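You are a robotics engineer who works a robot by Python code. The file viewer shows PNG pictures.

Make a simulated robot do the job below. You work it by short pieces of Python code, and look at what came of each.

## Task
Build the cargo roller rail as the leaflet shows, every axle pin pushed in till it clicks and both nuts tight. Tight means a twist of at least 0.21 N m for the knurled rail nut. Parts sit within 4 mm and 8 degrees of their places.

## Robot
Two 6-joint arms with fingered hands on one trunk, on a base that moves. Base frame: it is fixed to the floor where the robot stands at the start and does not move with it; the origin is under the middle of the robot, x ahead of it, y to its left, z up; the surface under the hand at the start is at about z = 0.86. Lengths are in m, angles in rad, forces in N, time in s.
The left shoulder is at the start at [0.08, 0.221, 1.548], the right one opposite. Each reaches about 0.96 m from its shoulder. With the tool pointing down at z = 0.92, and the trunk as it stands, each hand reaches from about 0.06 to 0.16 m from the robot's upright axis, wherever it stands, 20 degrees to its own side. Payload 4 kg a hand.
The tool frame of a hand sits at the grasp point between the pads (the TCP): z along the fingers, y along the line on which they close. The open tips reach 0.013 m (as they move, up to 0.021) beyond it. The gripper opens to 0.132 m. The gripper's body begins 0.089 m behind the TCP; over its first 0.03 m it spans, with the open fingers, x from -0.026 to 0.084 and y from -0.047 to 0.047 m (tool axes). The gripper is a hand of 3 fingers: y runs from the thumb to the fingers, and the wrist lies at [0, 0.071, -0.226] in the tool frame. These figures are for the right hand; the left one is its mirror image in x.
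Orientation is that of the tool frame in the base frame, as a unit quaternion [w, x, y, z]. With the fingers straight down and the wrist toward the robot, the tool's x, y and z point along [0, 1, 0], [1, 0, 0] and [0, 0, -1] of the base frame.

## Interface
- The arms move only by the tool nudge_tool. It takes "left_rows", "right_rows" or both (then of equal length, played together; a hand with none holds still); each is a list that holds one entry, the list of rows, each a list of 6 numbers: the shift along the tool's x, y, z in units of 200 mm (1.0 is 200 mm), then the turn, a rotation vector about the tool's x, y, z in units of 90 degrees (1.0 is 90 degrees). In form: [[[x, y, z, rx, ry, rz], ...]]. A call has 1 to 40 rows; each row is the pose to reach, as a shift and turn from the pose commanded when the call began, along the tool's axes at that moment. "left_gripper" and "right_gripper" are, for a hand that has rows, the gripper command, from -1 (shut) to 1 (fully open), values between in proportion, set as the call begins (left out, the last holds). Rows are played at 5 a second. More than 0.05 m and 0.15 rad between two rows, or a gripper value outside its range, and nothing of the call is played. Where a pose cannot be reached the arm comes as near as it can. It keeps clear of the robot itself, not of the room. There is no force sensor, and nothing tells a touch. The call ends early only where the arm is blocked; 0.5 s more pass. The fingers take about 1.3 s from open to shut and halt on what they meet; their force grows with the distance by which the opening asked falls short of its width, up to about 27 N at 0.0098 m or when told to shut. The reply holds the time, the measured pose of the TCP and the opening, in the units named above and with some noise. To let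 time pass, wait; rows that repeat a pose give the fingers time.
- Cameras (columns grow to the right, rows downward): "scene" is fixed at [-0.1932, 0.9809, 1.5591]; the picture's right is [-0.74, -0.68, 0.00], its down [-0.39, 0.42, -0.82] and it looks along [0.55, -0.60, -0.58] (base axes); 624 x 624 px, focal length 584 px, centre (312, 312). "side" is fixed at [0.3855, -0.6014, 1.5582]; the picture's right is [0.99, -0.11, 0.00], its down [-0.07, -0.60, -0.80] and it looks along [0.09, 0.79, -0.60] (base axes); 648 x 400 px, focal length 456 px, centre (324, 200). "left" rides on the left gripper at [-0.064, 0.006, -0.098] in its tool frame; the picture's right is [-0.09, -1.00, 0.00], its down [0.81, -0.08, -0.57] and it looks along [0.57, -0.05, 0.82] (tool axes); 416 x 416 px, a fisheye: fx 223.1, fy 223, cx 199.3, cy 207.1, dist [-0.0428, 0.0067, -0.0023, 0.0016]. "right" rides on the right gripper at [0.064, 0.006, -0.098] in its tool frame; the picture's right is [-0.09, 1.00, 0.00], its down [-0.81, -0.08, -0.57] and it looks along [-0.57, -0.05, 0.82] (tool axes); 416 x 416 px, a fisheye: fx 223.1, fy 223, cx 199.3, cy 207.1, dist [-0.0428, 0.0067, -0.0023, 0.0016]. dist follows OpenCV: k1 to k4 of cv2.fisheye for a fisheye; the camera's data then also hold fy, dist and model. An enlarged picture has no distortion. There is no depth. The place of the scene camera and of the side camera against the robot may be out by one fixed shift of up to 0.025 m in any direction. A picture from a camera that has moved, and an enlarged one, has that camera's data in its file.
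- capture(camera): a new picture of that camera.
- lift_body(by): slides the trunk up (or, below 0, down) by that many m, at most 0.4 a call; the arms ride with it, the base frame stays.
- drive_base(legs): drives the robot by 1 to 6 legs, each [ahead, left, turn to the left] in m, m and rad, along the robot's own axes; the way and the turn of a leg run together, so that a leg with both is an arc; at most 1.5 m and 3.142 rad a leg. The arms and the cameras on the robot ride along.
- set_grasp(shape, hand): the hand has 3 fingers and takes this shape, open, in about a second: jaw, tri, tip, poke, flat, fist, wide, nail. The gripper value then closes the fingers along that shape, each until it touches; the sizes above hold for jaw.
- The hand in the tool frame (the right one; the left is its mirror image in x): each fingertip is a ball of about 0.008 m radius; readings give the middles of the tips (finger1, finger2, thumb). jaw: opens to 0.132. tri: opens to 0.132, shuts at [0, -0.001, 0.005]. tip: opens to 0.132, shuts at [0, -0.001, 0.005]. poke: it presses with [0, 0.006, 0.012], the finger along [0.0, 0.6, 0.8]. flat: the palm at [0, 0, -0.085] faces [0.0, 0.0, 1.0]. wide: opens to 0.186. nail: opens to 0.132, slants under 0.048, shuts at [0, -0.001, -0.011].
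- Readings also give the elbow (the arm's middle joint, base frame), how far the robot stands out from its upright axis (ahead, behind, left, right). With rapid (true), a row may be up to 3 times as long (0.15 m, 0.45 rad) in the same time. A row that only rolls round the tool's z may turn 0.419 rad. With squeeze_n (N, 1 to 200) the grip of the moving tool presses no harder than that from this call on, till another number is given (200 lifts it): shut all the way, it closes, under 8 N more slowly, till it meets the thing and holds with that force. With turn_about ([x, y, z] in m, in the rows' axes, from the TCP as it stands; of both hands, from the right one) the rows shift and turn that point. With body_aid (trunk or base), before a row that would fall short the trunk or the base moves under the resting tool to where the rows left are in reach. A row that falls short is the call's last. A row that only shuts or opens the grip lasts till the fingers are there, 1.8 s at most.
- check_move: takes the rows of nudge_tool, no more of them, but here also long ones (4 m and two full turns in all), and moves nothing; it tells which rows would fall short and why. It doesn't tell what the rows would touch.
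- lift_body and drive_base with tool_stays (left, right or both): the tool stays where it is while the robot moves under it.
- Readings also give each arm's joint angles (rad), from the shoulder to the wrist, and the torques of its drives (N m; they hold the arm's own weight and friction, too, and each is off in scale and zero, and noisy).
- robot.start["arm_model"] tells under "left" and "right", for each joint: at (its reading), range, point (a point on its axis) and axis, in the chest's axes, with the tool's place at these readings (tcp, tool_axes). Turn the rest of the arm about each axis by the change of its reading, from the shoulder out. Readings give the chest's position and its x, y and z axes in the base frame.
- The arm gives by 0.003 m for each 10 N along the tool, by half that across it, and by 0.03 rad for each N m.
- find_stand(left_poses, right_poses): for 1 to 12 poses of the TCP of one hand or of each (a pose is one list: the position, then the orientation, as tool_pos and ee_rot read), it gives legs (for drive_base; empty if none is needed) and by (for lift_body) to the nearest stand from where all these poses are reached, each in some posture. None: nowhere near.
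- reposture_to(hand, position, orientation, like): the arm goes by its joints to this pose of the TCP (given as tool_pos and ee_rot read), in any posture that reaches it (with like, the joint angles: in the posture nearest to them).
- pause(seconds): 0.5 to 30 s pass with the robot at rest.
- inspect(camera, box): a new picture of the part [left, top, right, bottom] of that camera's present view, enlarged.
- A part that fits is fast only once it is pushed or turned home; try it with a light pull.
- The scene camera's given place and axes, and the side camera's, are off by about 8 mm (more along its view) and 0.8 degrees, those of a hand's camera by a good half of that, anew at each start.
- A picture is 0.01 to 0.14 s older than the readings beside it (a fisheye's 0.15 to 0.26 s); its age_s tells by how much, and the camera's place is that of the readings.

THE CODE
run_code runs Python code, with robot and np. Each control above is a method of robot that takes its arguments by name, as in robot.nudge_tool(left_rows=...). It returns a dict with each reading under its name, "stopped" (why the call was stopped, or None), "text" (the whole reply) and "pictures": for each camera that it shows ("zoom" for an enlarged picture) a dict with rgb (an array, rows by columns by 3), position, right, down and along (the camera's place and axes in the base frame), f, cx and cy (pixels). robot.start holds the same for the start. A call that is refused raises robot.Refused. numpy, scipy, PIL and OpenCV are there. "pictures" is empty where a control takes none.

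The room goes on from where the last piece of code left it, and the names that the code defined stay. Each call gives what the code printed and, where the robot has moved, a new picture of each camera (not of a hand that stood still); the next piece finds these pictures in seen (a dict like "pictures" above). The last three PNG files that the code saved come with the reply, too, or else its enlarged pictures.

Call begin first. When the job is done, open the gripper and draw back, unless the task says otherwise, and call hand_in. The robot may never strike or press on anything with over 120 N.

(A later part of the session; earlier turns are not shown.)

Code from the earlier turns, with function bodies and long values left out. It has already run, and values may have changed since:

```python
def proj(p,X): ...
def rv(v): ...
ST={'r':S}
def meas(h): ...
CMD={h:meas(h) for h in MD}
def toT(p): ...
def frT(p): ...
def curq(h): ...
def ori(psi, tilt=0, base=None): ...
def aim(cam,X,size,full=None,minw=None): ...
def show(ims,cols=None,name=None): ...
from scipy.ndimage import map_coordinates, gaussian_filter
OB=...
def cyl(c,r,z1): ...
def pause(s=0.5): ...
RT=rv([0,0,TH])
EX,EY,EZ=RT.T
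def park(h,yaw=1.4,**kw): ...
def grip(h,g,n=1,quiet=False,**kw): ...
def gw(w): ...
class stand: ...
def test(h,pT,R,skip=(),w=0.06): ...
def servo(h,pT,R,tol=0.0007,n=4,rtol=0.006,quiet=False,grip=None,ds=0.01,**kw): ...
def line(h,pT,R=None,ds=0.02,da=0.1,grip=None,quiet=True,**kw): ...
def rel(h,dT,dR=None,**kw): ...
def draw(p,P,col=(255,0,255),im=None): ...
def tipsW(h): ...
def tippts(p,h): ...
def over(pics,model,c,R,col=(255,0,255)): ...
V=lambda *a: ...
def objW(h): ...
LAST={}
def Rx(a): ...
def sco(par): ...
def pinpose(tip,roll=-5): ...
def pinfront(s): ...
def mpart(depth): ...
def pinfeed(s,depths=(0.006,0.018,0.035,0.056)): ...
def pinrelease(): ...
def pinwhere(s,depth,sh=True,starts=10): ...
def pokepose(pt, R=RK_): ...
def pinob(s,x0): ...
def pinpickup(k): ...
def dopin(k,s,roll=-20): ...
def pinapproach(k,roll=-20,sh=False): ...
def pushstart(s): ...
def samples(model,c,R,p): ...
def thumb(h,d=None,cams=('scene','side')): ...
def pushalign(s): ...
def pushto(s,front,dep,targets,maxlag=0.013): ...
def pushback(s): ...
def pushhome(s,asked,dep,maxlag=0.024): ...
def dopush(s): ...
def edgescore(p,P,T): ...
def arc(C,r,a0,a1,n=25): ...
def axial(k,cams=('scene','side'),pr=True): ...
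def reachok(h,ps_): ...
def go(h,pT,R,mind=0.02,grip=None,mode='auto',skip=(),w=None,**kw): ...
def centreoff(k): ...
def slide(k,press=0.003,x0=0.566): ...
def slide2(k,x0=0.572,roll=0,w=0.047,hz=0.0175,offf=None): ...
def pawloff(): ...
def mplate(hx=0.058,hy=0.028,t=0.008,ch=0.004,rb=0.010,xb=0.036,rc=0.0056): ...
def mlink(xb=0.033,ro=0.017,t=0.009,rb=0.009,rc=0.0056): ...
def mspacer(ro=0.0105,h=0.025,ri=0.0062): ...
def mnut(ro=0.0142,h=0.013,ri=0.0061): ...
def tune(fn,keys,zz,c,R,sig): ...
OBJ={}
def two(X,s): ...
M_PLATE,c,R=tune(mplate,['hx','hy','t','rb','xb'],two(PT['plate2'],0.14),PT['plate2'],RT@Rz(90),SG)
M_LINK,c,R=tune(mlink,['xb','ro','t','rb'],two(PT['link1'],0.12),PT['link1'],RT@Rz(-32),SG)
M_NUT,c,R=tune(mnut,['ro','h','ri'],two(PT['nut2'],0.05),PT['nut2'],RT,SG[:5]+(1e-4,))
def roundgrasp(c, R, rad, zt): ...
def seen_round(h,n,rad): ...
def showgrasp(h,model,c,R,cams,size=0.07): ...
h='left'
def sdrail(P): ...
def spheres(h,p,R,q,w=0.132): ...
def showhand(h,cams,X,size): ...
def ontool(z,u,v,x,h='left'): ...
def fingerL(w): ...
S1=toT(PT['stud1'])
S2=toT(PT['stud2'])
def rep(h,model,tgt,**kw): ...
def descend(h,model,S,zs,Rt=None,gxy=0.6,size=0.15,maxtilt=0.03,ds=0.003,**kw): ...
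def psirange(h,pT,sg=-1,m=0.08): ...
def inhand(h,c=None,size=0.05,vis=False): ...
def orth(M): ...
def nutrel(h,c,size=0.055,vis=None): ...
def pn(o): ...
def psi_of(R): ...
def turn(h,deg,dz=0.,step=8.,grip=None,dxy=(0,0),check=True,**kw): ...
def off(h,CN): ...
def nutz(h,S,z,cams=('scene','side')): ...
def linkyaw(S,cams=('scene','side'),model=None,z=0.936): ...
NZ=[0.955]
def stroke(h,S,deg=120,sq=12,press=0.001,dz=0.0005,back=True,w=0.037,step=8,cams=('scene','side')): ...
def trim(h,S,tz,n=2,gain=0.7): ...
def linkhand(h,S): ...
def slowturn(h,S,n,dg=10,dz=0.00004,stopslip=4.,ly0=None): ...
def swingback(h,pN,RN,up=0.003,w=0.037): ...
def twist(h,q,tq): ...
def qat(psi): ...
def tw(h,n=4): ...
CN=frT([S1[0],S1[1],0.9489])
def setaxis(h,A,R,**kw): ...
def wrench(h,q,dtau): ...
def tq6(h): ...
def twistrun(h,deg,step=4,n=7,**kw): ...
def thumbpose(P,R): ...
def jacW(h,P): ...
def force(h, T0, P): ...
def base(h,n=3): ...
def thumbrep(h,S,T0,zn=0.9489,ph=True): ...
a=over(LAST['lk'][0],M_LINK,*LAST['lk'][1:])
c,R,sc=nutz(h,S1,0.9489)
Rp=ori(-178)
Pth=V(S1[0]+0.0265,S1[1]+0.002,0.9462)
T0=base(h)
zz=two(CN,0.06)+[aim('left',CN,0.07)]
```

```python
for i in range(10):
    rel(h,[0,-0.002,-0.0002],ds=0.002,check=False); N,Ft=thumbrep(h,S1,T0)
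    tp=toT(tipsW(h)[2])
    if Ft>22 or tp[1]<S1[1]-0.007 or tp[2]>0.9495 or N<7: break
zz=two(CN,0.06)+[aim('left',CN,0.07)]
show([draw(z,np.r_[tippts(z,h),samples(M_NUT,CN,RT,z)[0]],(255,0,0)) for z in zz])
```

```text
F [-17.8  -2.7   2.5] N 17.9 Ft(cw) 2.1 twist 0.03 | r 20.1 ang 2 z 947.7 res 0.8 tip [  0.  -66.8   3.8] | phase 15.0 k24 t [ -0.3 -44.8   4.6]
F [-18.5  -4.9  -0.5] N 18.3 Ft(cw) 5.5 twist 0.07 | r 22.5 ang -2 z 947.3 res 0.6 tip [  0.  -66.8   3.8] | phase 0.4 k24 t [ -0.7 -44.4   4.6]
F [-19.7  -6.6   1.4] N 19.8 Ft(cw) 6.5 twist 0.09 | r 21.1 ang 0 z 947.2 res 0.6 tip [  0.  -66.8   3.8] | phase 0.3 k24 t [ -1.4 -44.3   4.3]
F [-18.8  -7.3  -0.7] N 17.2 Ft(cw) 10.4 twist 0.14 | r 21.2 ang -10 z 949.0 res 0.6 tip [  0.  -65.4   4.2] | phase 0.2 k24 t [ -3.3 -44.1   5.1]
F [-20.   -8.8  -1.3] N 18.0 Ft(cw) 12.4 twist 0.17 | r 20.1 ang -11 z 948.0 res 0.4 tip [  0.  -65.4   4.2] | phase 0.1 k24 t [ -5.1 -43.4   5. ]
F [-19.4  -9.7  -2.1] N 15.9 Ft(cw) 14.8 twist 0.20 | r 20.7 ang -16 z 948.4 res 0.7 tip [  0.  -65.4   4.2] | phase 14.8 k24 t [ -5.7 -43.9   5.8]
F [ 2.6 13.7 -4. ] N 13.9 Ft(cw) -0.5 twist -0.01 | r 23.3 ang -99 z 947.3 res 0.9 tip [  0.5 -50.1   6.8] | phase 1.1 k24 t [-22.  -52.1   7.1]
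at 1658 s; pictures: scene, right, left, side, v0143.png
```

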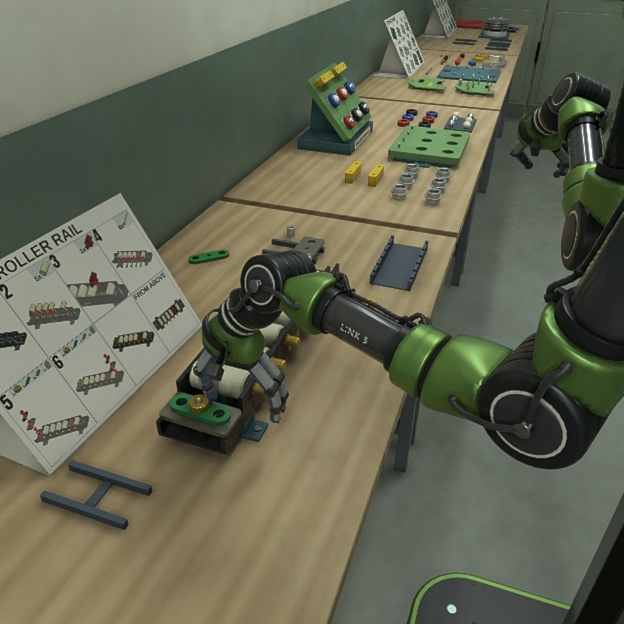

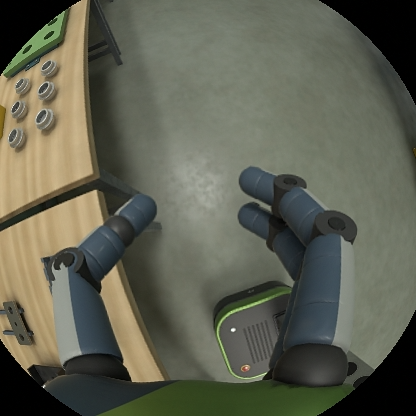

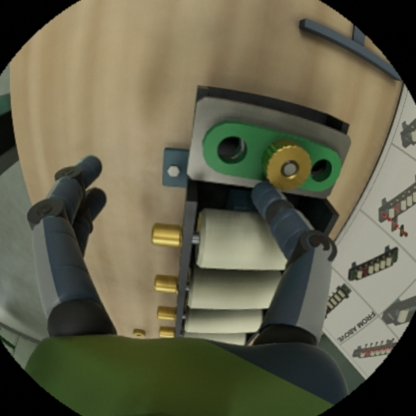

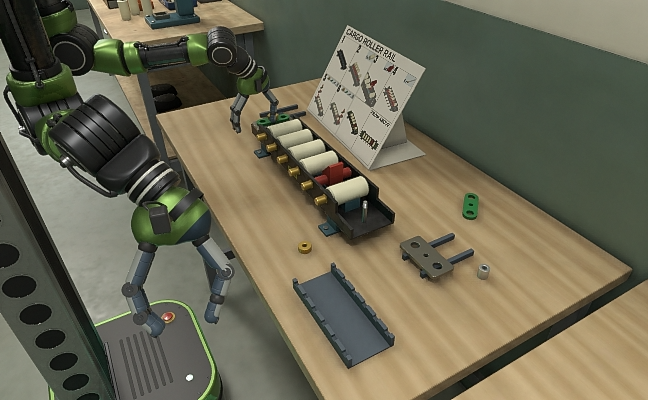

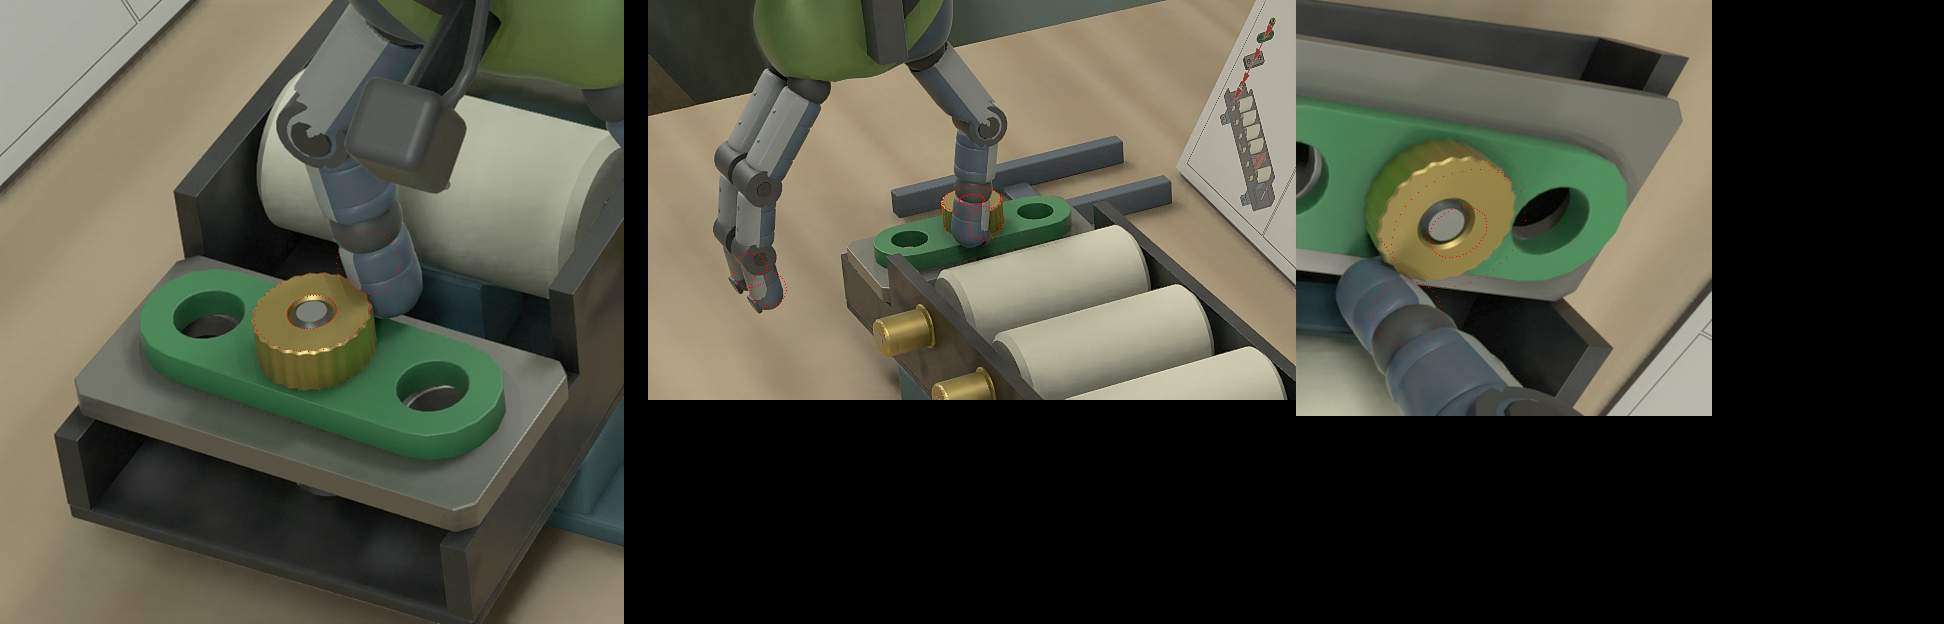

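```python
rel(h,[0.004,-0.011,0.001],ds=0.003,check=False); pause(); thumbrep(h,S1,T0)
rel(h,[0,0,0.03],ds=0.008); grip(h,gw(0.12),2); grip(h,gw(0.114),2)
def thumbtest(h,S,psi,zc=0.9458,Nt=25,Fmax=20,a0=13,zn=0.9489,sgn=1):
    Rp=ori(psi); u=-(RT.T@Rp[:,1]); u[2]=0; v=V(-u[1],u[0],0)     # u: from nut to thumb; v: anticlockwise
    Pth=V(S[0],S[1],zc)+0.0255*u+0.021*np.sin(np.radians(a0))*v
    line(h,thumbpose(Pth+[0,0,0.03],Rp),Rp); line(h,thumbpose(Pth+[0,0,0.006],Rp),Rp,ds=0.008); servo(h,thumbpose(Pth,Rp),Rp,n=3)
    C0=(toT(CMD[h][0]),CMD[h][1].copy()); T0=base(h); thumbrep(h,S,T0,zn); N=Ft=0; best=0; a_u=np.degrees(np.arctan2(u[1],u[0]))
    for i in range(26):
        tp=toT(tipsW(h)[2]); n=tp-[S[0],S[1],tp[2]]; n/=np.linalg.norm(n); t=V(n[1],-n[0],0)
        dn=np.clip((Nt-N)/4000,-0.001,0.002); dt=0.0018 if (N>12 and Ft<0.72*N) else 0.
        rel(h,-dn*n+dt*t+[0,0,np.clip((zc+0.0005-tp[2])*0.4,-0.0005,0.0003)],ds=0.003,check=False); N,Ft=thumbrep(h,S,T0,zn); best=max(best,Ft)
        ang=(np.degrees(np.arctan2(n[1],n[0]))-a_u+180)%360-180
        if Ft>Fmax or ang<-13 or tp[2]>zn+0.0008: break
    zz=two(frT([S[0],S[1],zn]),0.06); show([draw(z,tippts(z,h),(255,0,0)) for z in zz]+[LAST['hz'][0]])
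    line(h,*C0,ds=0.004,check=False); rel(h,0.002*u,check=False); pause(); thumbrep(h,S,T0,zn); rel(h,[0,0,0.04],ds=0.008); return best
print(thumbtest(h,S1,-178))
```

```text
F [ 0.3  0.1 -0.3] N -0.1 Ft(cw) -0.3 twist -0.00 | r 29.3 ang -58 z 945.3 res 0.2 tip [  0.1 -65.6   4.1] | phase 1.7 k24 t [-25.2 -48.8   2.6]
w 0.1195 [[-0.0114, 0.0677, 0.0057], [0.0124, 0.068, 0.0055], [-0.0009, -0.0682, 0.0047]]
w 0.1132 [[-0.0126, 0.0651, 0.0041], [0.0122, 0.064, 0.0051], [0.0014, -0.066, 0.0044]]
servo 3 at [0.5307 0.4305 0.9496] err [-0.5 -1.9 -0.6] rot [ 5.  3. -4.] cmd-tgt [ 0.7 -2.9 -1.3]
F [ 0.1  0.  -0.1] N -0.1 Ft(cw) 0.0 twist 0.00 | r 25.5 ang 5 z 945.0 res 0.2 tip [  1.4 -66.    4.4] | phase 1.6 k24 t [  2.9 -38.1   3.5]
F [-1.1  0.   1.2] N 1.1 Ft(cw) -0.1 twist -0.00 | r 25.1 ang 3 z 946.1 res 0.4 tip [  1.4 -66.    4.4] | phase 1.6 k24 t [  2.7 -39.1   3.8]
F [-1.6  0.1  0.7] N 1.5 Ft(cw) -0.4 twist -0.01 | r 23.5 ang 9 z 946.3 res 1.0 tip [  0.3 -66.7   4.3] | phase 1.5 k24 t [  2.4 -41.4   4. ]
F [-1.9  0.3 -0.2] N 1.8 Ft(cw) -0.6 twist -0.01 | r 22.0 ang 10 z 945.5 res 0.4 tip [  0.3 -66.7   4.3] | phase 1.5 k24 t [  2.6 -42.3   3.6]
F [-1.4 -0.5 -0.2] N 1.4 Ft(cw) 0.3 twist 0.00 | r 18.7 ang 8 z 945.5 res 0.4 tip [  0.3 -66.7   4.3] | phase 1.5 k24 t [  2.7 -44.6   2.8]
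F [-2.4 -1.4  0.2] N 2.6 Ft(cw) 1.0 twist 0.01 | r 20.9 ang 9 z 944.5 res 0.8 tip [  0.2 -67.9   5.2] | phase 1.4 k24 t [  2.6 -46.5   4. ]
F [-5.4 -1.3  1. ] N 5.5 Ft(cw) 0.3 twist 0.00 | r 20.3 ang 10 z 945.0 res 0.3 tip [  0.2 -67.9   5.2] | phase 1.2 k24 t [  1.9 -46.8   3.7]
F [-8.6 -2.2  1.2] N 8.8 Ft(cw) 0.6 twist 0.01 | r 21.0 ang 10 z 948.2 res 0.3 tip [ -0.9 -69.3   4. ] | phase 1.5 k24 t [  2.  -48.2   4.8]
F [-13.1  -2.9   3.2] N 13.4 Ft(cw) 1.1 twist 0.01 | r 19.5 ang 8 z 948.3 res 0.4 tip [ -0.2 -68.5   2.6] | phase 1.5 k24 t [  1.6 -49.1   4.2]
F [-16.5  -5.1   2.9] N 16.9 Ft(cw) 3.6 twist 0.05 | r 18.3 ang 5 z 948.8 res 0.5 tip [ -0.2 -68.5   2.6] | phase 1.5 k24 t [  1.  -49.4   5. ]
F [-19.6  -5.7   2.1] N 19.9 Ft(cw) 4.3 twist 0.06 | r 18.3 ang 4 z 949.2 res 0.3 tip [ -0.2 -68.5   2.6] | phase 1.2 k24 t [  0.5 -49.4   5.2]
F [-21.9  -7.3   0.1] N 22.3 Ft(cw) 5.9 twist 0.08 | r 17.3 ang 4 z 949.7 res 0.5 tip [ -0.2 -68.5   2.6] | phase 1.2 k23 t [ -1.1 -49.4   5.6]
F [-15.6  -5.2  -9.7] N 8.9 Ft(cw) 13.8 twist 0.19 | r 9.8 ang -39 z 953.6 res 1.4 tip [  0.4 -60.7   5.3] | phase 0.6 k24 t [ -5.3 -50.   12.7]
F [-10.1  -2.2 -12.9] N 7.5 Ft(cw) 7.1 twist 0.10 | r 10.8 ang -31 z 955.0 res 1.1 tip [  0.4 -63.2   5.5] | phase 1.3 k22 t [ -5.3 -53.1  13.2]
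F [-0.2  0.2  0.3] N 0.2 Ft(cw) -0.2 twist -0.00 | r 29.7 ang 7 z 946.5 res 0.1 tip [ -0.2 -65.9   3.7] | phase 1.6 k24 t [  2.4 -35.5   2.9]
13.825587989813231
at 1688 s; pictures: scene, left, side, v0144.png
```

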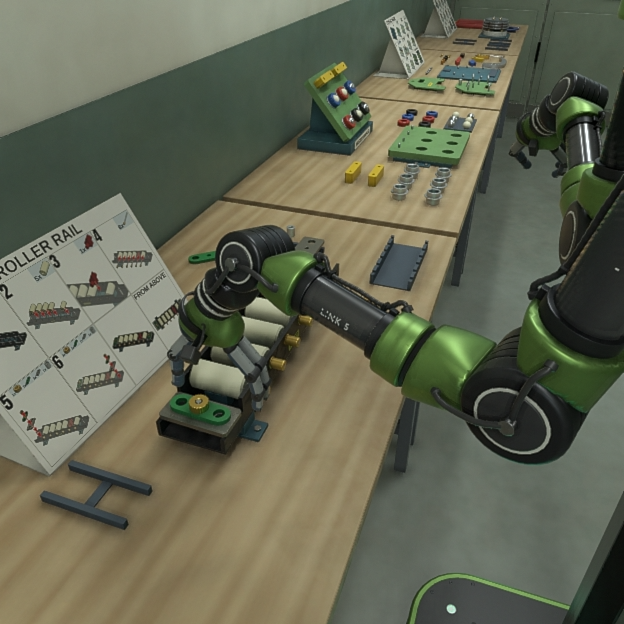

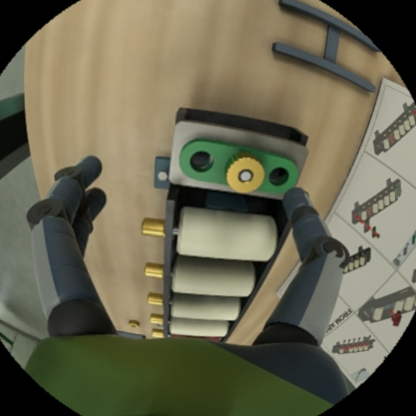

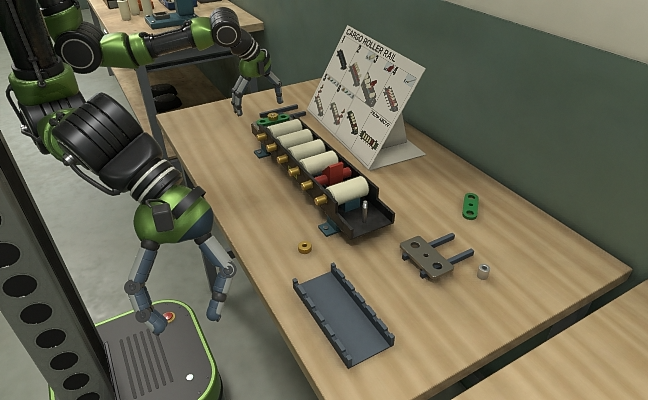

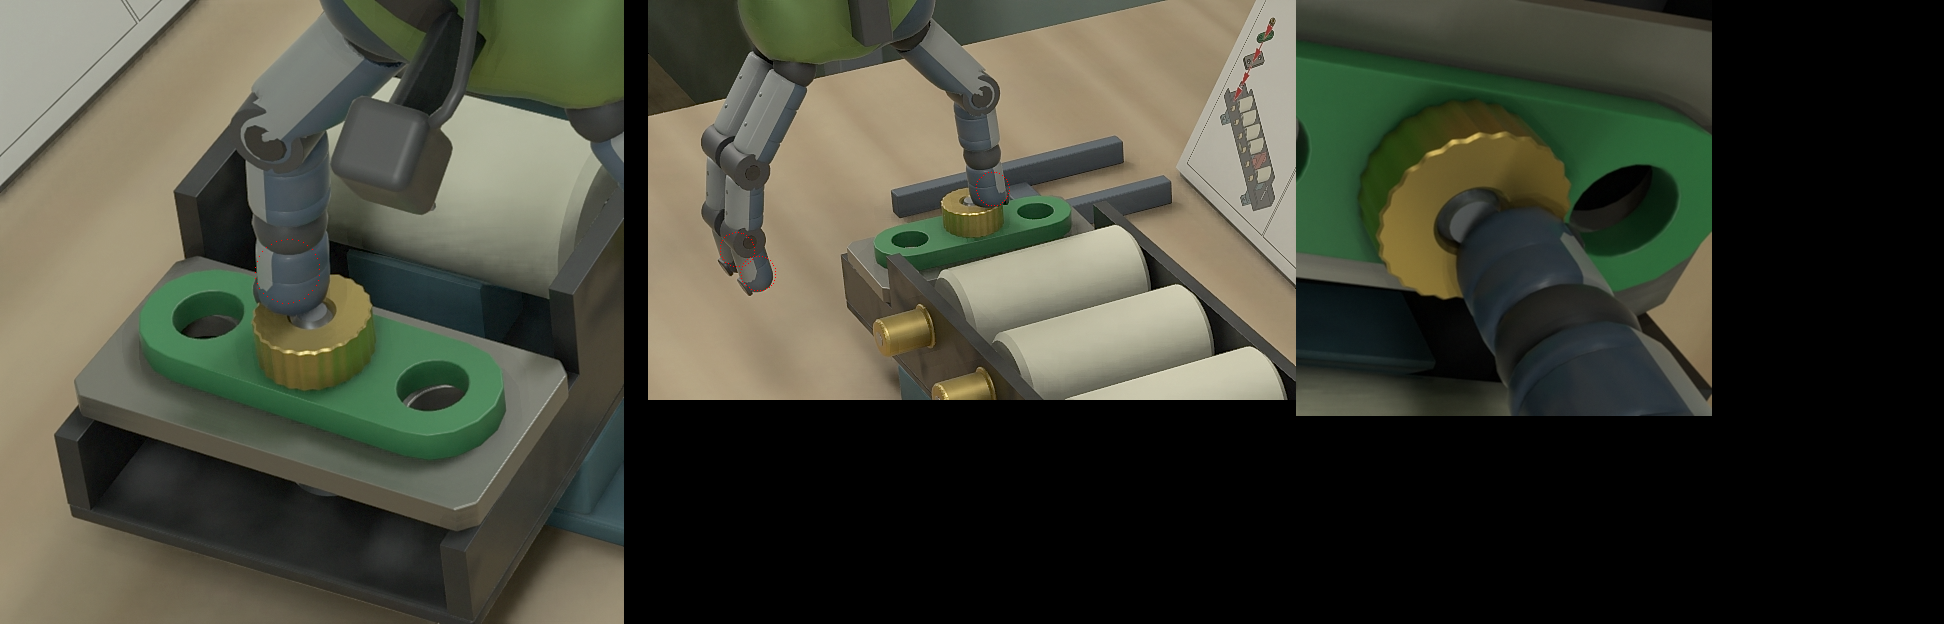

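```python
pause(); print('link',linkyaw(S1),toT(LAST['lk'][1]),linkhand(h,S1)); a=over(LAST['lk'][0],M_LINK,*LAST['lk'][1:])
print('plate',linkyaw(S1,model=M_PLATE,z=0.927),toT(LAST['lk'][1])); c,R,sc=nutz(h,S1,0.9489); print(toT(c),c[2],sc); print(pn(nutrel(h,CN)))
show(a)
```

```text
link (-2.9, array([0.57, 0.47])) [0.5709 0.4287 0.9359] (-2.9, 0.65)
plate (-1.7, array([0.62, 0.15])) [0.5713 0.4293 0.9266]
[0.5714 0.429  0.9489] 0.9489279758845397 [0.48 0.44]
t [  2.2 -36.   43.2] sc 0.70 k 24 phase world 1.6 tool 14.7 psi -178.1
at 1688 s; pictures: scene, side, v0145.png
```

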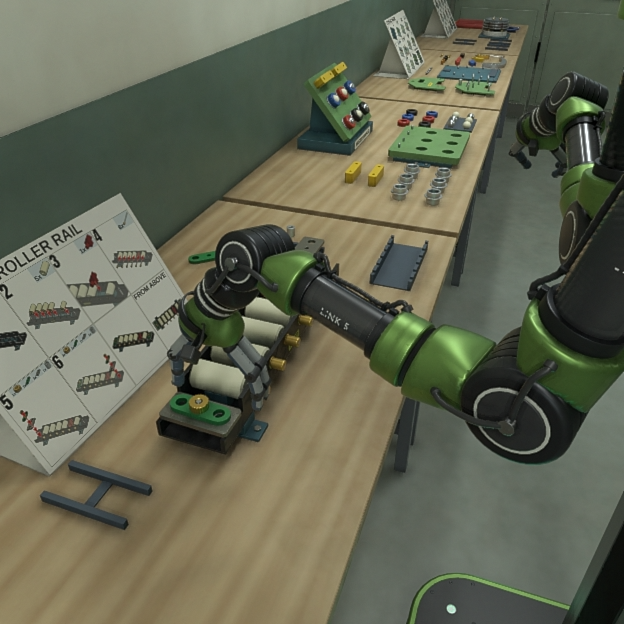

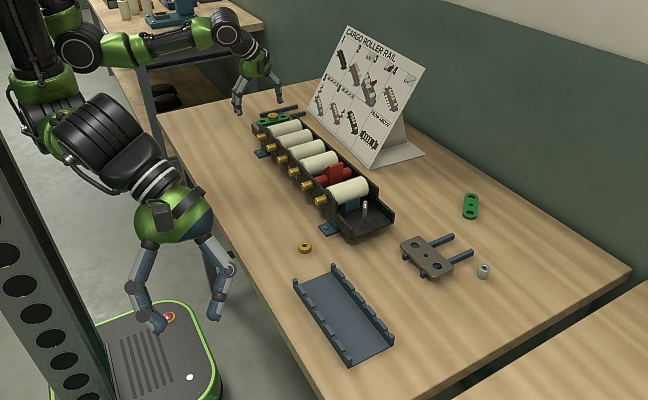

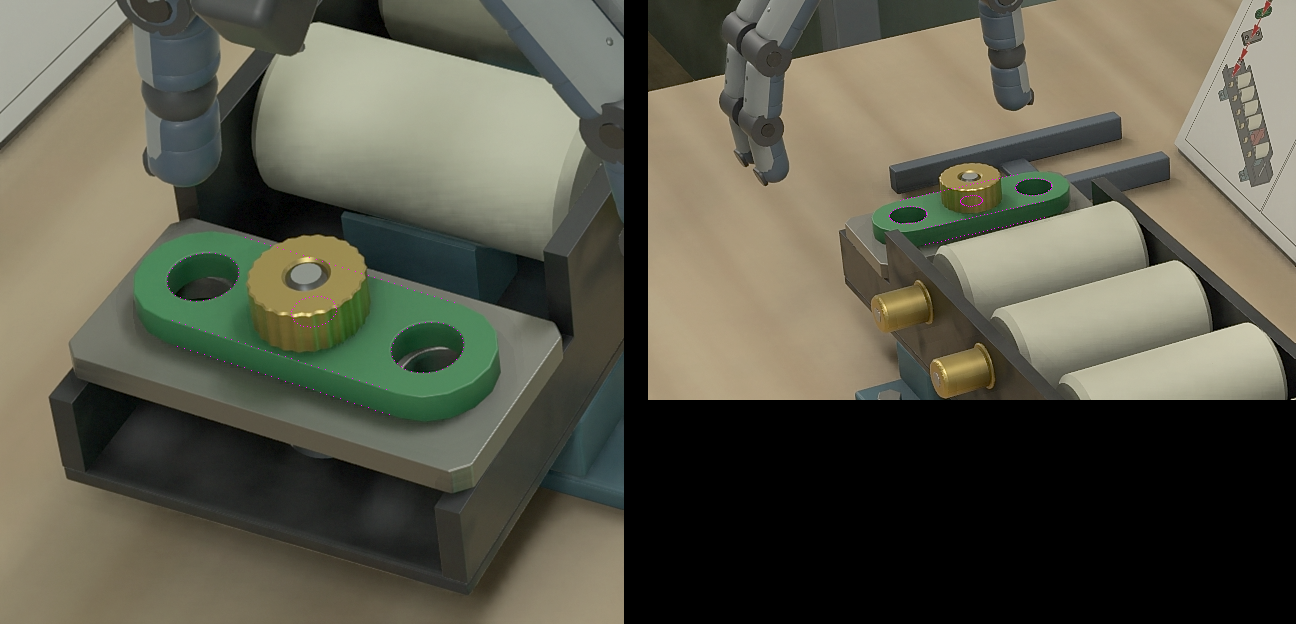

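```python
def snug(h,S,psi0,sq=15,deg=13,tz=0.0036,zn=0.9489,tilt=-0.045,first=False):
    CN=frT([S[0],S[1],zn]); NZ[0]=zn; Rtl=ori(psi0)@rv([tilt,0,0])
    if first:
        A=frT([S[0],S[1],zn]); grip(h,gw(0.037),2,quiet=True); setaxis(h,A+[0,0,0.04],Rtl,da=0.12); setaxis(h,A+[0,0,0.005],Rtl,ds=0.008)
    trim(h,S,tz,n=3,gain=0.65); C0=(toT(CMD[h][0]),CMD[h][1].copy())
    a=nutrel(h,CN); la=linkhand(h,S)
    grip(h,-1,quiet=True,squeeze_n=8); grip(h,-1,1,quiet=True,squeeze_n=sq)
    turn(h,-deg,step=3.3,check=False); tp=np.array(ST['r'][h+'_fingertips']); tz_=tipsW(h)[:,2]; t_=twist(h,curq(h),ST['r'][h+'_joint torques']); z=aim(h,CN,0.055)
    grip(h,gw(0.037),2,quiet=True); t0=twist(h,curq(h),ST['r'][h+'_joint torques']); rel(h,[0,0,0.002],check=False); line(h,C0[0]+[0,0,0.002],C0[1],da=0.1,check=False); line(h,*C0,check=False); pause()
    b=nutrel(h,CN); lb=linkhand(h,S); d=(a['ph']-b['ph']+1.5)%15-1.5
    print('nut turned %.1f'%d,'phase %.1f -> %.1f'%(a['ph'],b['ph']),'link',la,lb,'tips y',(tp[:,1]*1000).round(1),'z',tz_.round(4),'twist read %.2f open %.2f'%(t_,t0)); return d,z
ims=[]
for i in range(3):
    d,z=snug(h,S1,-84,first=(i==0)); ims.append(z)
    if d<1.2 and i>0: break
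show(ims)
```

```text
trim 3 [-0.1 -0.2 -0.4] tips [0.9469 0.947  0.9457]
nut turned 10.2 phase 1.7 -> 6.5 link (-2.7, 0.57) (-0.0, 0.6) tips y [ 15.8  13.9 -15.5] z [0.9464 0.9477 0.9466] twist read 0.18 open 0.05
  trim 3 [-0.1  0.2  0.8] tips [0.9453 0.9464 0.9442]
nut turned 10.6 phase 6.6 -> 10.9 link (0.1, 0.58) (-2.1, 0.6) tips y [ 13.4  16.5 -14. ] z [0.9465 0.9473 0.9472] twist read 0.18 open 0.11
  trim 0 [0.5 0.4 0.3] tips [0.9458 0.9459 0.9446]
nut turned 8.0 phase 11.0 -> 2.9 link (-2.1, 0.59) (1.4, 0.62) tips y [ 16.9  15.5 -14.6] z [0.9457 0.946  0.9464] twist read 0.29 open 0.05
at 1726 s; pictures: scene, left, side, v0146.png
```

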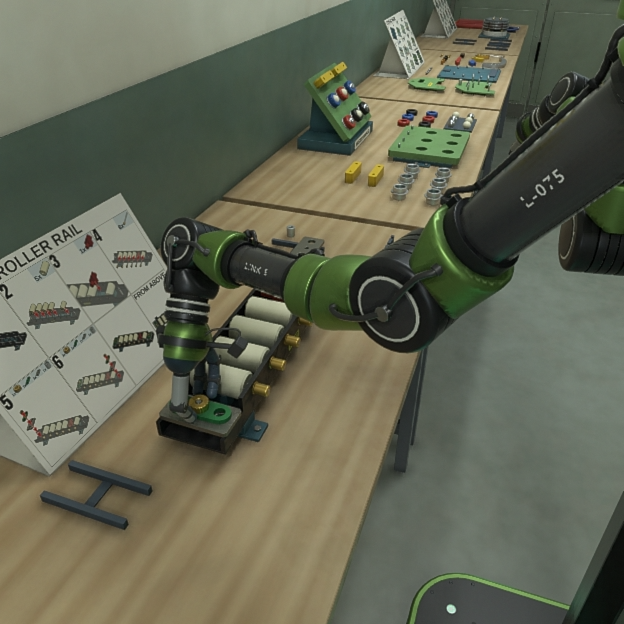

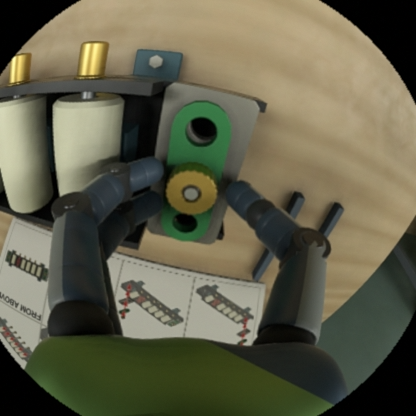

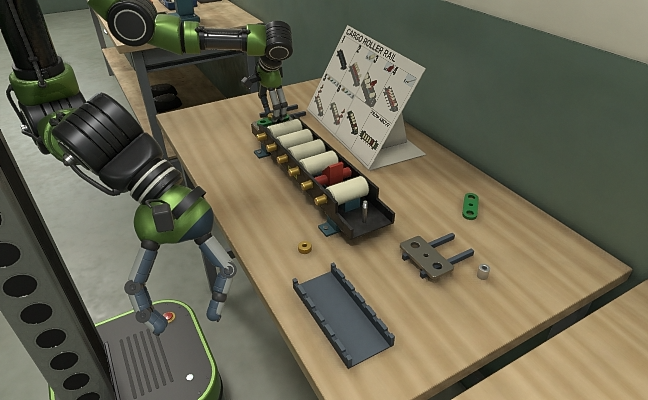

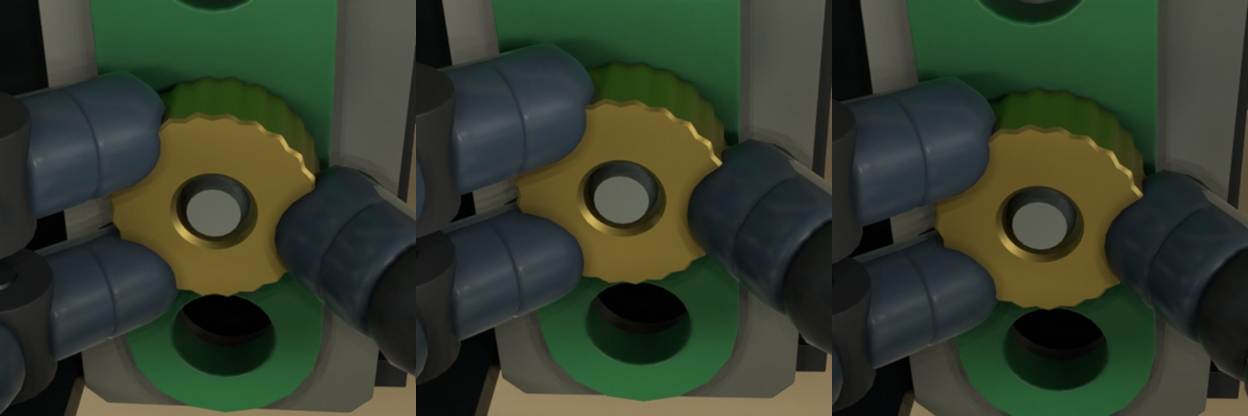

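```python
def knurl(h,CN,size=0.055):
    o=nutrel(h,CN,size); z,c2,R2=LAST['hz']; im=z['rgb'].astype(np.float32)
    th=np.radians(np.arange(0,360,0.5)); dirs=np.cos(th)[:,None]*EX+np.sin(th)[:,None]*EY
    def ring(r,ch): uv=proj(z,c2+r*dirs)-0.5; return map_coordinates(ch,[uv[:,1],uv[:,0]],order=1)
    blue=(im[...,2]>0.8*im[...,0])&(im[...,2]>0.85*im[...,1]); blue=gaussian_filter(blue.astype(np.float32),2)
    ok=(ring(0.0128,blue)<0.05)&(ring(0.0142,blue)<0.05)&(ring(0.0155,blue)<0.3); ok=gaussian_filter(ok.astype(float),5,mode='wrap')>0.95
    y=im[...,0]-0.8*im[...,2]; s=np.mean([ring(r,y) for r in np.linspace(0.0135,0.0145,6)],0)
    w=ok.astype(float); s=s-gaussian_filter(s*w,15,mode='wrap')/(gaussian_filter(w,15,mode='wrap')+1e-6)
    out=[]; cam=RT.T@(z['position']-c2); ca=np.arctan2(cam[1],cam[0])
    for side in (1,-1):
        m=w*(np.cos(th-ca)*side>0.35); ww=gaussian_filter(m,8,mode='wrap')*m; F=(s*ww*np.exp(-24j*th)).sum(); out.append((round(float(np.degrees(-np.angle(F))/24%15),1),int(m.sum()/2),round(float(abs(F)/(ww.sum()+1e-6)),1)))
    o['near'],o['far']=out; return o
def st(tag,S=None):
    S=S1 if S is None else S; CN=frT([S[0],S[1],NZ[0]]); o=knurl(h,CN); tp=np.array(ST['r'][h+'_fingertips'])
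    print(tag,'ph %.1f'%o['ph'],o['near'],o['far'],'psi %.1f'%o['psi'],'t',(o['t']*1000).round(1),'link',linkhand(h,S)[0],'y',(tp[:,1]*1000).round(1),'z',(tipsW(h)[:,2]*1000).round(1),'tw %.2f'%twist(h,curq(h),ST['r'][h+'_joint torques'])); return o
rel(h,[0,0,0.0012],check=False); pause(); st('open'); C0=(toT(CMD[h][0]),CMD[h][1].copy()); ims=[]
for sq in (8,12,14):
    grip(h,-1,1 if sq==8 else 2,quiet=True,squeeze_n=sq); pause(); st('sq%d'%sq); ims.append(LAST['hz'][0])
show(ims)
```

```text
open ph 2.8 (2.3, 139, 2.0) (3.1, 107, 5.7) psi -84.0 t [-1.   3.4  5.1] link 1.5 y [ 25.6  26.2 -28.2] z [946.7 946.9 945.4] tw 0.11
sq8 ph 2.9 (1.7, 93, 1.9) (3.3, 65, 5.3) psi -84.1 t [-1.1  3.7  5. ] link 1.5 y [ 19.3  18.7 -20.6] z [946.9 946.5 945.1] tw 0.08
sq12 ph 2.7 (1.7, 90, 1.9) (3.4, 60, 5.4) psi -84.1 t [-1.2  3.7  4.8] link 1.5 y [ 19.3  17.8 -19.5] z [946.8 945.7 945.3] tw 0.06
sq14 ph 2.5 (1.7, 88, 2.0) (3.5, 61, 5.2) psi -84.1 t [-1.2  3.8  4.7] link 1.6 y [ 19.3  17.8 -19.5] z [946.7 945.6 945.2] tw 0.07
at 1731 s; pictures: scene, left, side, v0147.png
```

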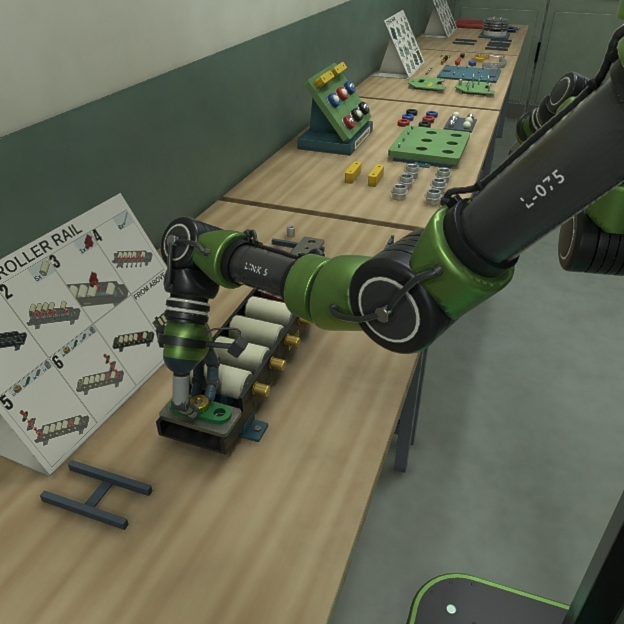

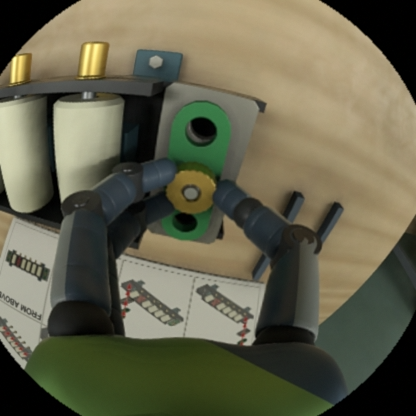

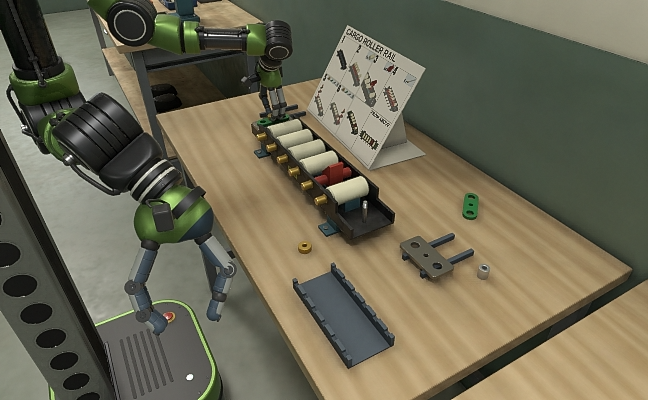

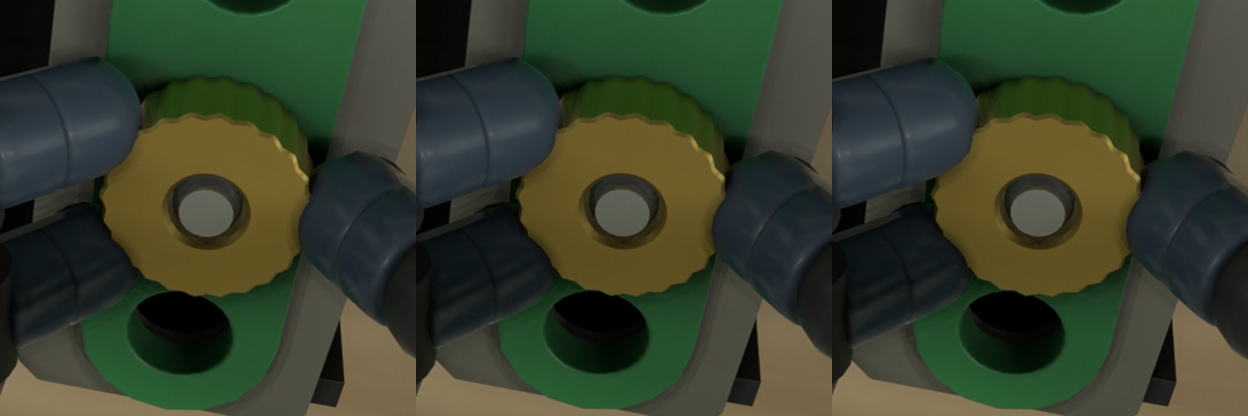

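```python
ims=[]
for i in range(6):
    turn(h,-3,step=3,check=False); o=st('turn%d'%i)
    if i%2: ims.append(LAST['hz'][0])
    if np.array(ST['r'][h+'_fingertips'])[:2,1].min()<0.012: break
show(ims)
```

```text
turn0 ph 2.7 (1.4, 89, 2.0) (3.3, 60, 5.5) psi -86.5 t [-1.1  3.8  4.9] link 1.4 y [ 19.3  17.8 -19.5] z [946.9 945.8 945.2] tw 0.24
turn1 ph 2.2 (0.3, 88, 2.0) (2.5, 63, 5.5) psi -89.5 t [-1.3  3.9  4.4] link 0.6 y [ 19.3  17.8 -19.5] z [946.7 945.6 945.1] tw 0.34
turn2 ph 2.0 (15.0, 88, 1.8) (2.3, 58, 5.3) psi -92.4 t [-1.2  4.2  4.5] link 0.6 y [ 19.3  17.8 -19.5] z [948.4 947.3 946.8] tw 0.37
turn3 ph 2.7 (0.9, 94, 1.3) (3.0, 61, 5.3) psi -95.3 t [-1.6  4.5  4.8] link 1.4 y [ 19.9  17.8 -19.5] z [948.  947.3 946.8] tw 0.32
turn4 ph 1.6 (14.9, 94, 1.9) (1.9, 62, 6.5) psi -98.2 t [-2.1  4.4  4. ] link 0.2 y [ 19.9  18.1 -19.5] z [947.1 947.3 946. ] tw 0.39
turn5 ph 1.8 (14.6, 100, 0.9) (2.0, 57, 6.1) psi -101.4 t [-2.8  4.5  4.9] link 0.5 y [ 19.9  15.6 -19.5] z [947.5 946.8 946.4] tw 0.29
at 1735 s; pictures: scene, left, side, v0148.png
```

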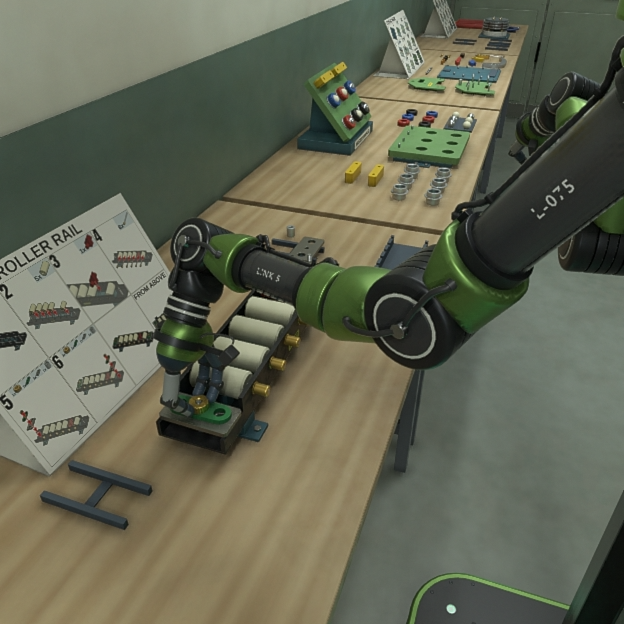

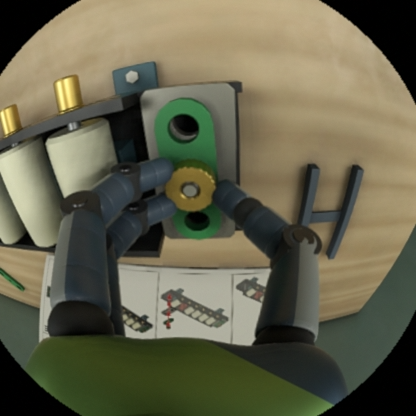

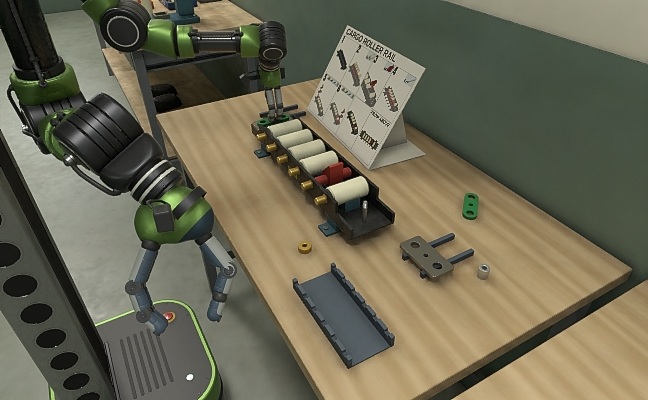

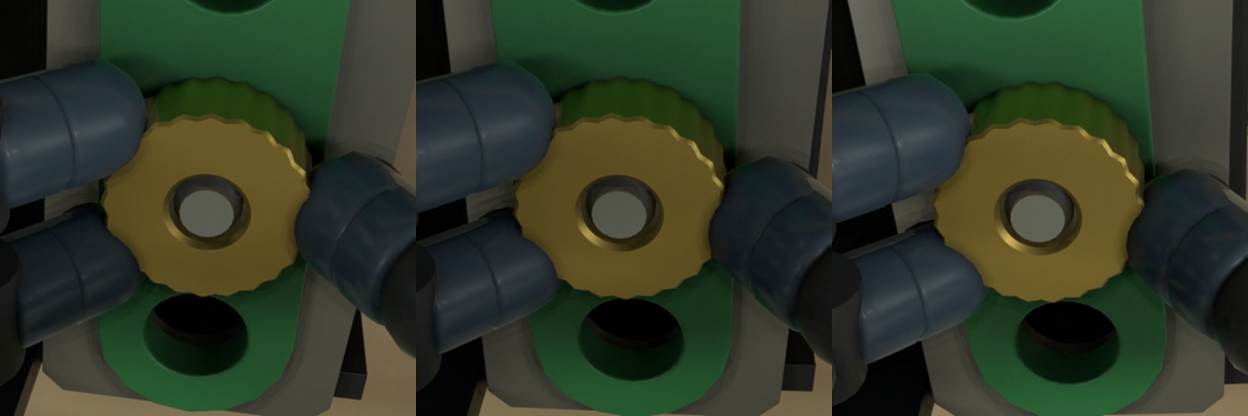

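```python
grip(h,gw(0.040),2,quiet=True); pause(); st('open'); rel(h,[0,0,0.05],ds=0.008); line(h,[S1[0]-0.02,S1[1],1.05],ori(-160),da=0.12); pause()
print('link',linkyaw(S1),toT(LAST['lk'][1])); a=over(LAST['lk'][0],M_LINK,*LAST['lk'][1:])
print('plate',linkyaw(S1,model=M_PLATE,z=0.927),toT(LAST['lk'][1])); c,R,sc=nutz(h,S1,0.9489); print(toT(c),c[2],sc)
OB['nut1']=cyl(S1[:2],0.0142,0.949)
show(a)
```

```text
open ph 2.9 (2.4, 139, 1.9) (3.0, 110, 6.5) psi -101.8 t [-1.4  4.7  4.7] link 1.4 y [ 28.3  28.4 -28.4] z [947.4 948.4 946.3] tw 0.04
link (1.3, array([0.53, 0.48])) [0.5712 0.4285 0.9359]
plate (-1.0, array([0.62, 0.16])) [0.5714 0.4294 0.9266]
[0.5714 0.429  0.9489] 0.9489363632888571 [0.46 0.44]
at 1742 s; pictures: scene, left, side, v0149.png
```

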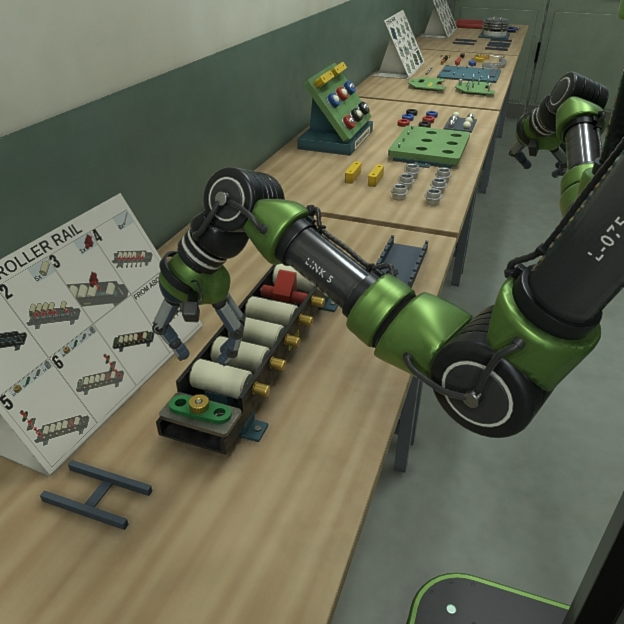

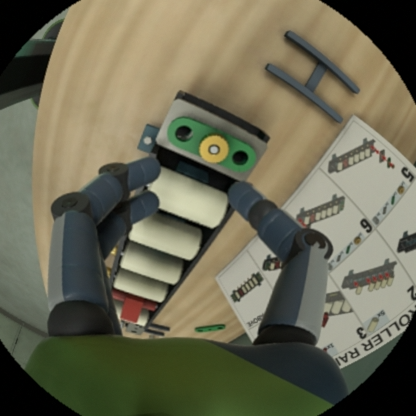

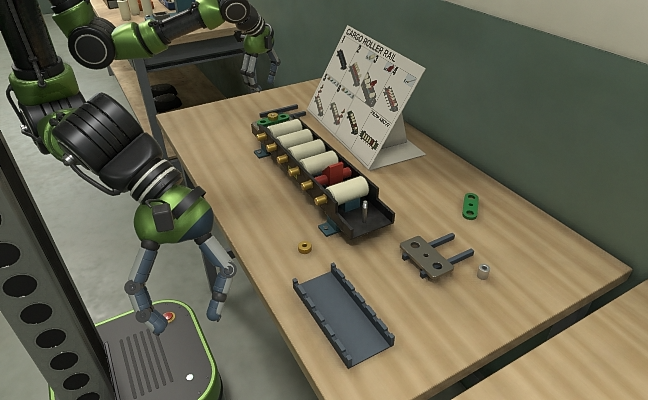

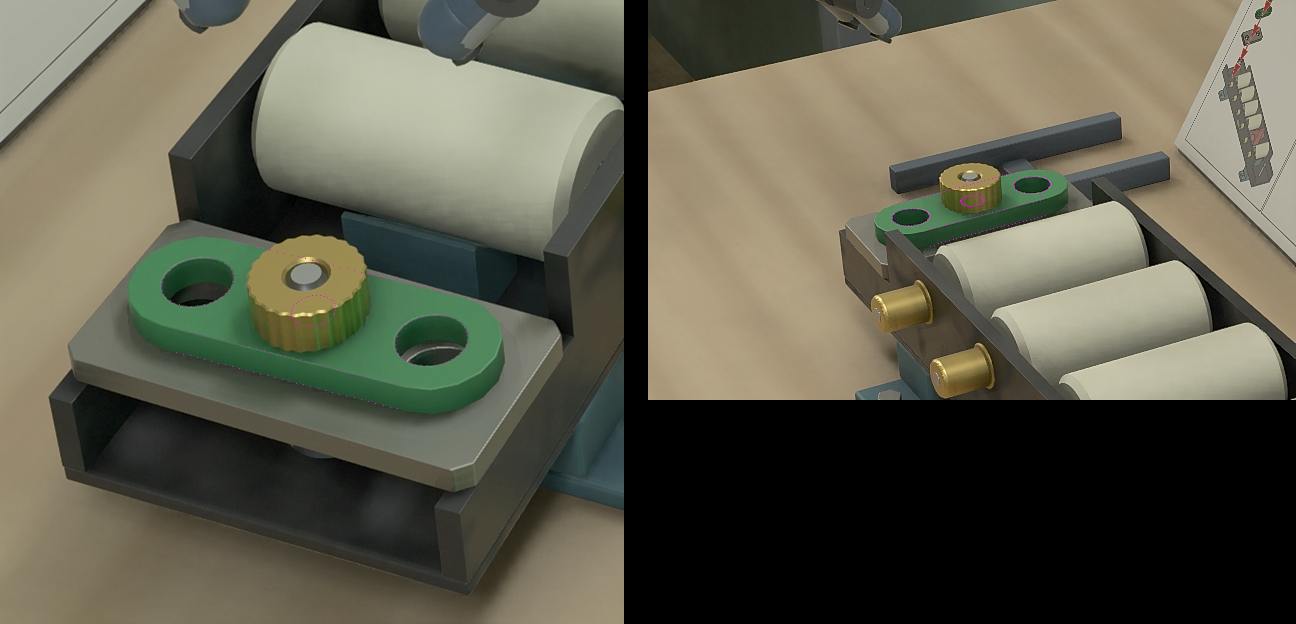

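```python
go('left',[0.45,0.50,1.12],ori(-150)); park('left'); print(toT(meas('left')[0]),curq('left'))
h='right'; cS=OBJ['sp2'][0]; cP,RP=OBJ['plate2']; print(toT(cP),np.degrees(np.arctan2(*(RT.T@RP[:,0])[[1,0]])))
for Y in (0.0,0.04):
  with stand(0.044,Y,1.50):
    print(Y,'sp',[ (psi,test(h,toT(cS)+[0,0,-0.003],ori(psi),w=0.032,skip=['sp2'])) for psi in(120,150)])
    print('  stud',[(psi,test(h,[S2[0],S2[1],0.917],ori(psi),w=0.026,skip=['stud2'])) for psi in(150,165,180)])
    print('  plate',test(h,toT(cP)+[0,0,0.002],ori(90),w=0.132,skip=['plate2']),test(h,[S2[0],S2[1],0.929],ori(180),w=0.116,skip=['stud2']))
```

```text
left at [0.4522 0.5    1.1206] err mm [ 2.2 -0.   0.6] rot [ 0.001 -0.001 -0.   ] w 0.0394
left at [0.1186 0.9816 1.1023] err mm [-1.9  0.3  1.1] rot [-0.007 -0.001 -0.001] w 0.0394
[0.1186 0.9816 1.1023] [ 1.422 -0.197  2.208 -0.377 -1.206 -2.025]
[ 0.6311 -0.2059  0.8815] 90.03862682048927
0.0 sp [(120, ((-0.007, 'plate2'), 3, 0.88, [0.02, 0.51, 0.92, -0.66, -1.12, -1.92])), (150, ((-0.003, 'plate2'), 5, 0.46, [0.07, 0.42, 1.06, -0.37, -0.88, -2.54]))]
  stud [(150, ((0.006, 'rail'), 8, 0.68, [-0.47, 0.14, 1.56, -0.59, -1.32, -2.11])), (165, ((0.003, 'rail'), 15, 0.62, [-0.44, 0.1, 1.61, -0.46, -1.19, -2.38])), (180, ((0.007, 'rail'), 8, 0.32, [-0.4, 0.08, 1.64, -0.29, -1.08, -2.69]))]
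  plate ((0.012, 'table'), 0, 0.38, [-0.17, 0.39, 1.12, -0.69, -1.63, -1.4]) ((0.001, 'rail'), 24, 0.3, [-0.4, 0.08, 1.67, -0.28, -1.11, -2.7])
0.04 sp [(120, ((-0.007, 'plate2'), 3, 0.87, [0.09, 0.52, 0.9, -0.64, -1.07, -1.98])), (150, ((-0.003, 'plate2'), 5, 0.37, [0.15, 0.43, 1.04, -0.32, -0.84, -2.63]))]
  stud [(150, ((0.006, 'rail'), 8, 0.72, [-0.38, 0.09, 1.62, -0.55, -1.29, -2.19])), (165, ((0.003, 'rail'), 15, 0.53, [-0.35, 0.06, 1.66, -0.41, -1.15, -2.47])), (180, ((0.007, 'rail'), 8, 0.21, [-0.31, 0.04, 1.68, -0.23, -1.06, -2.79]))]
  plate ((0.012, 'table'), 0, 0.42, [-0.09, 0.37, 1.15, -0.69, -1.59, -1.47]) ((0.001, 'rail'), 24, 0.2, [-0.31, 0.04, 1.72, -0.22, -1.1, -2.8])
at 1748 s; pictures: scene, left, side
```

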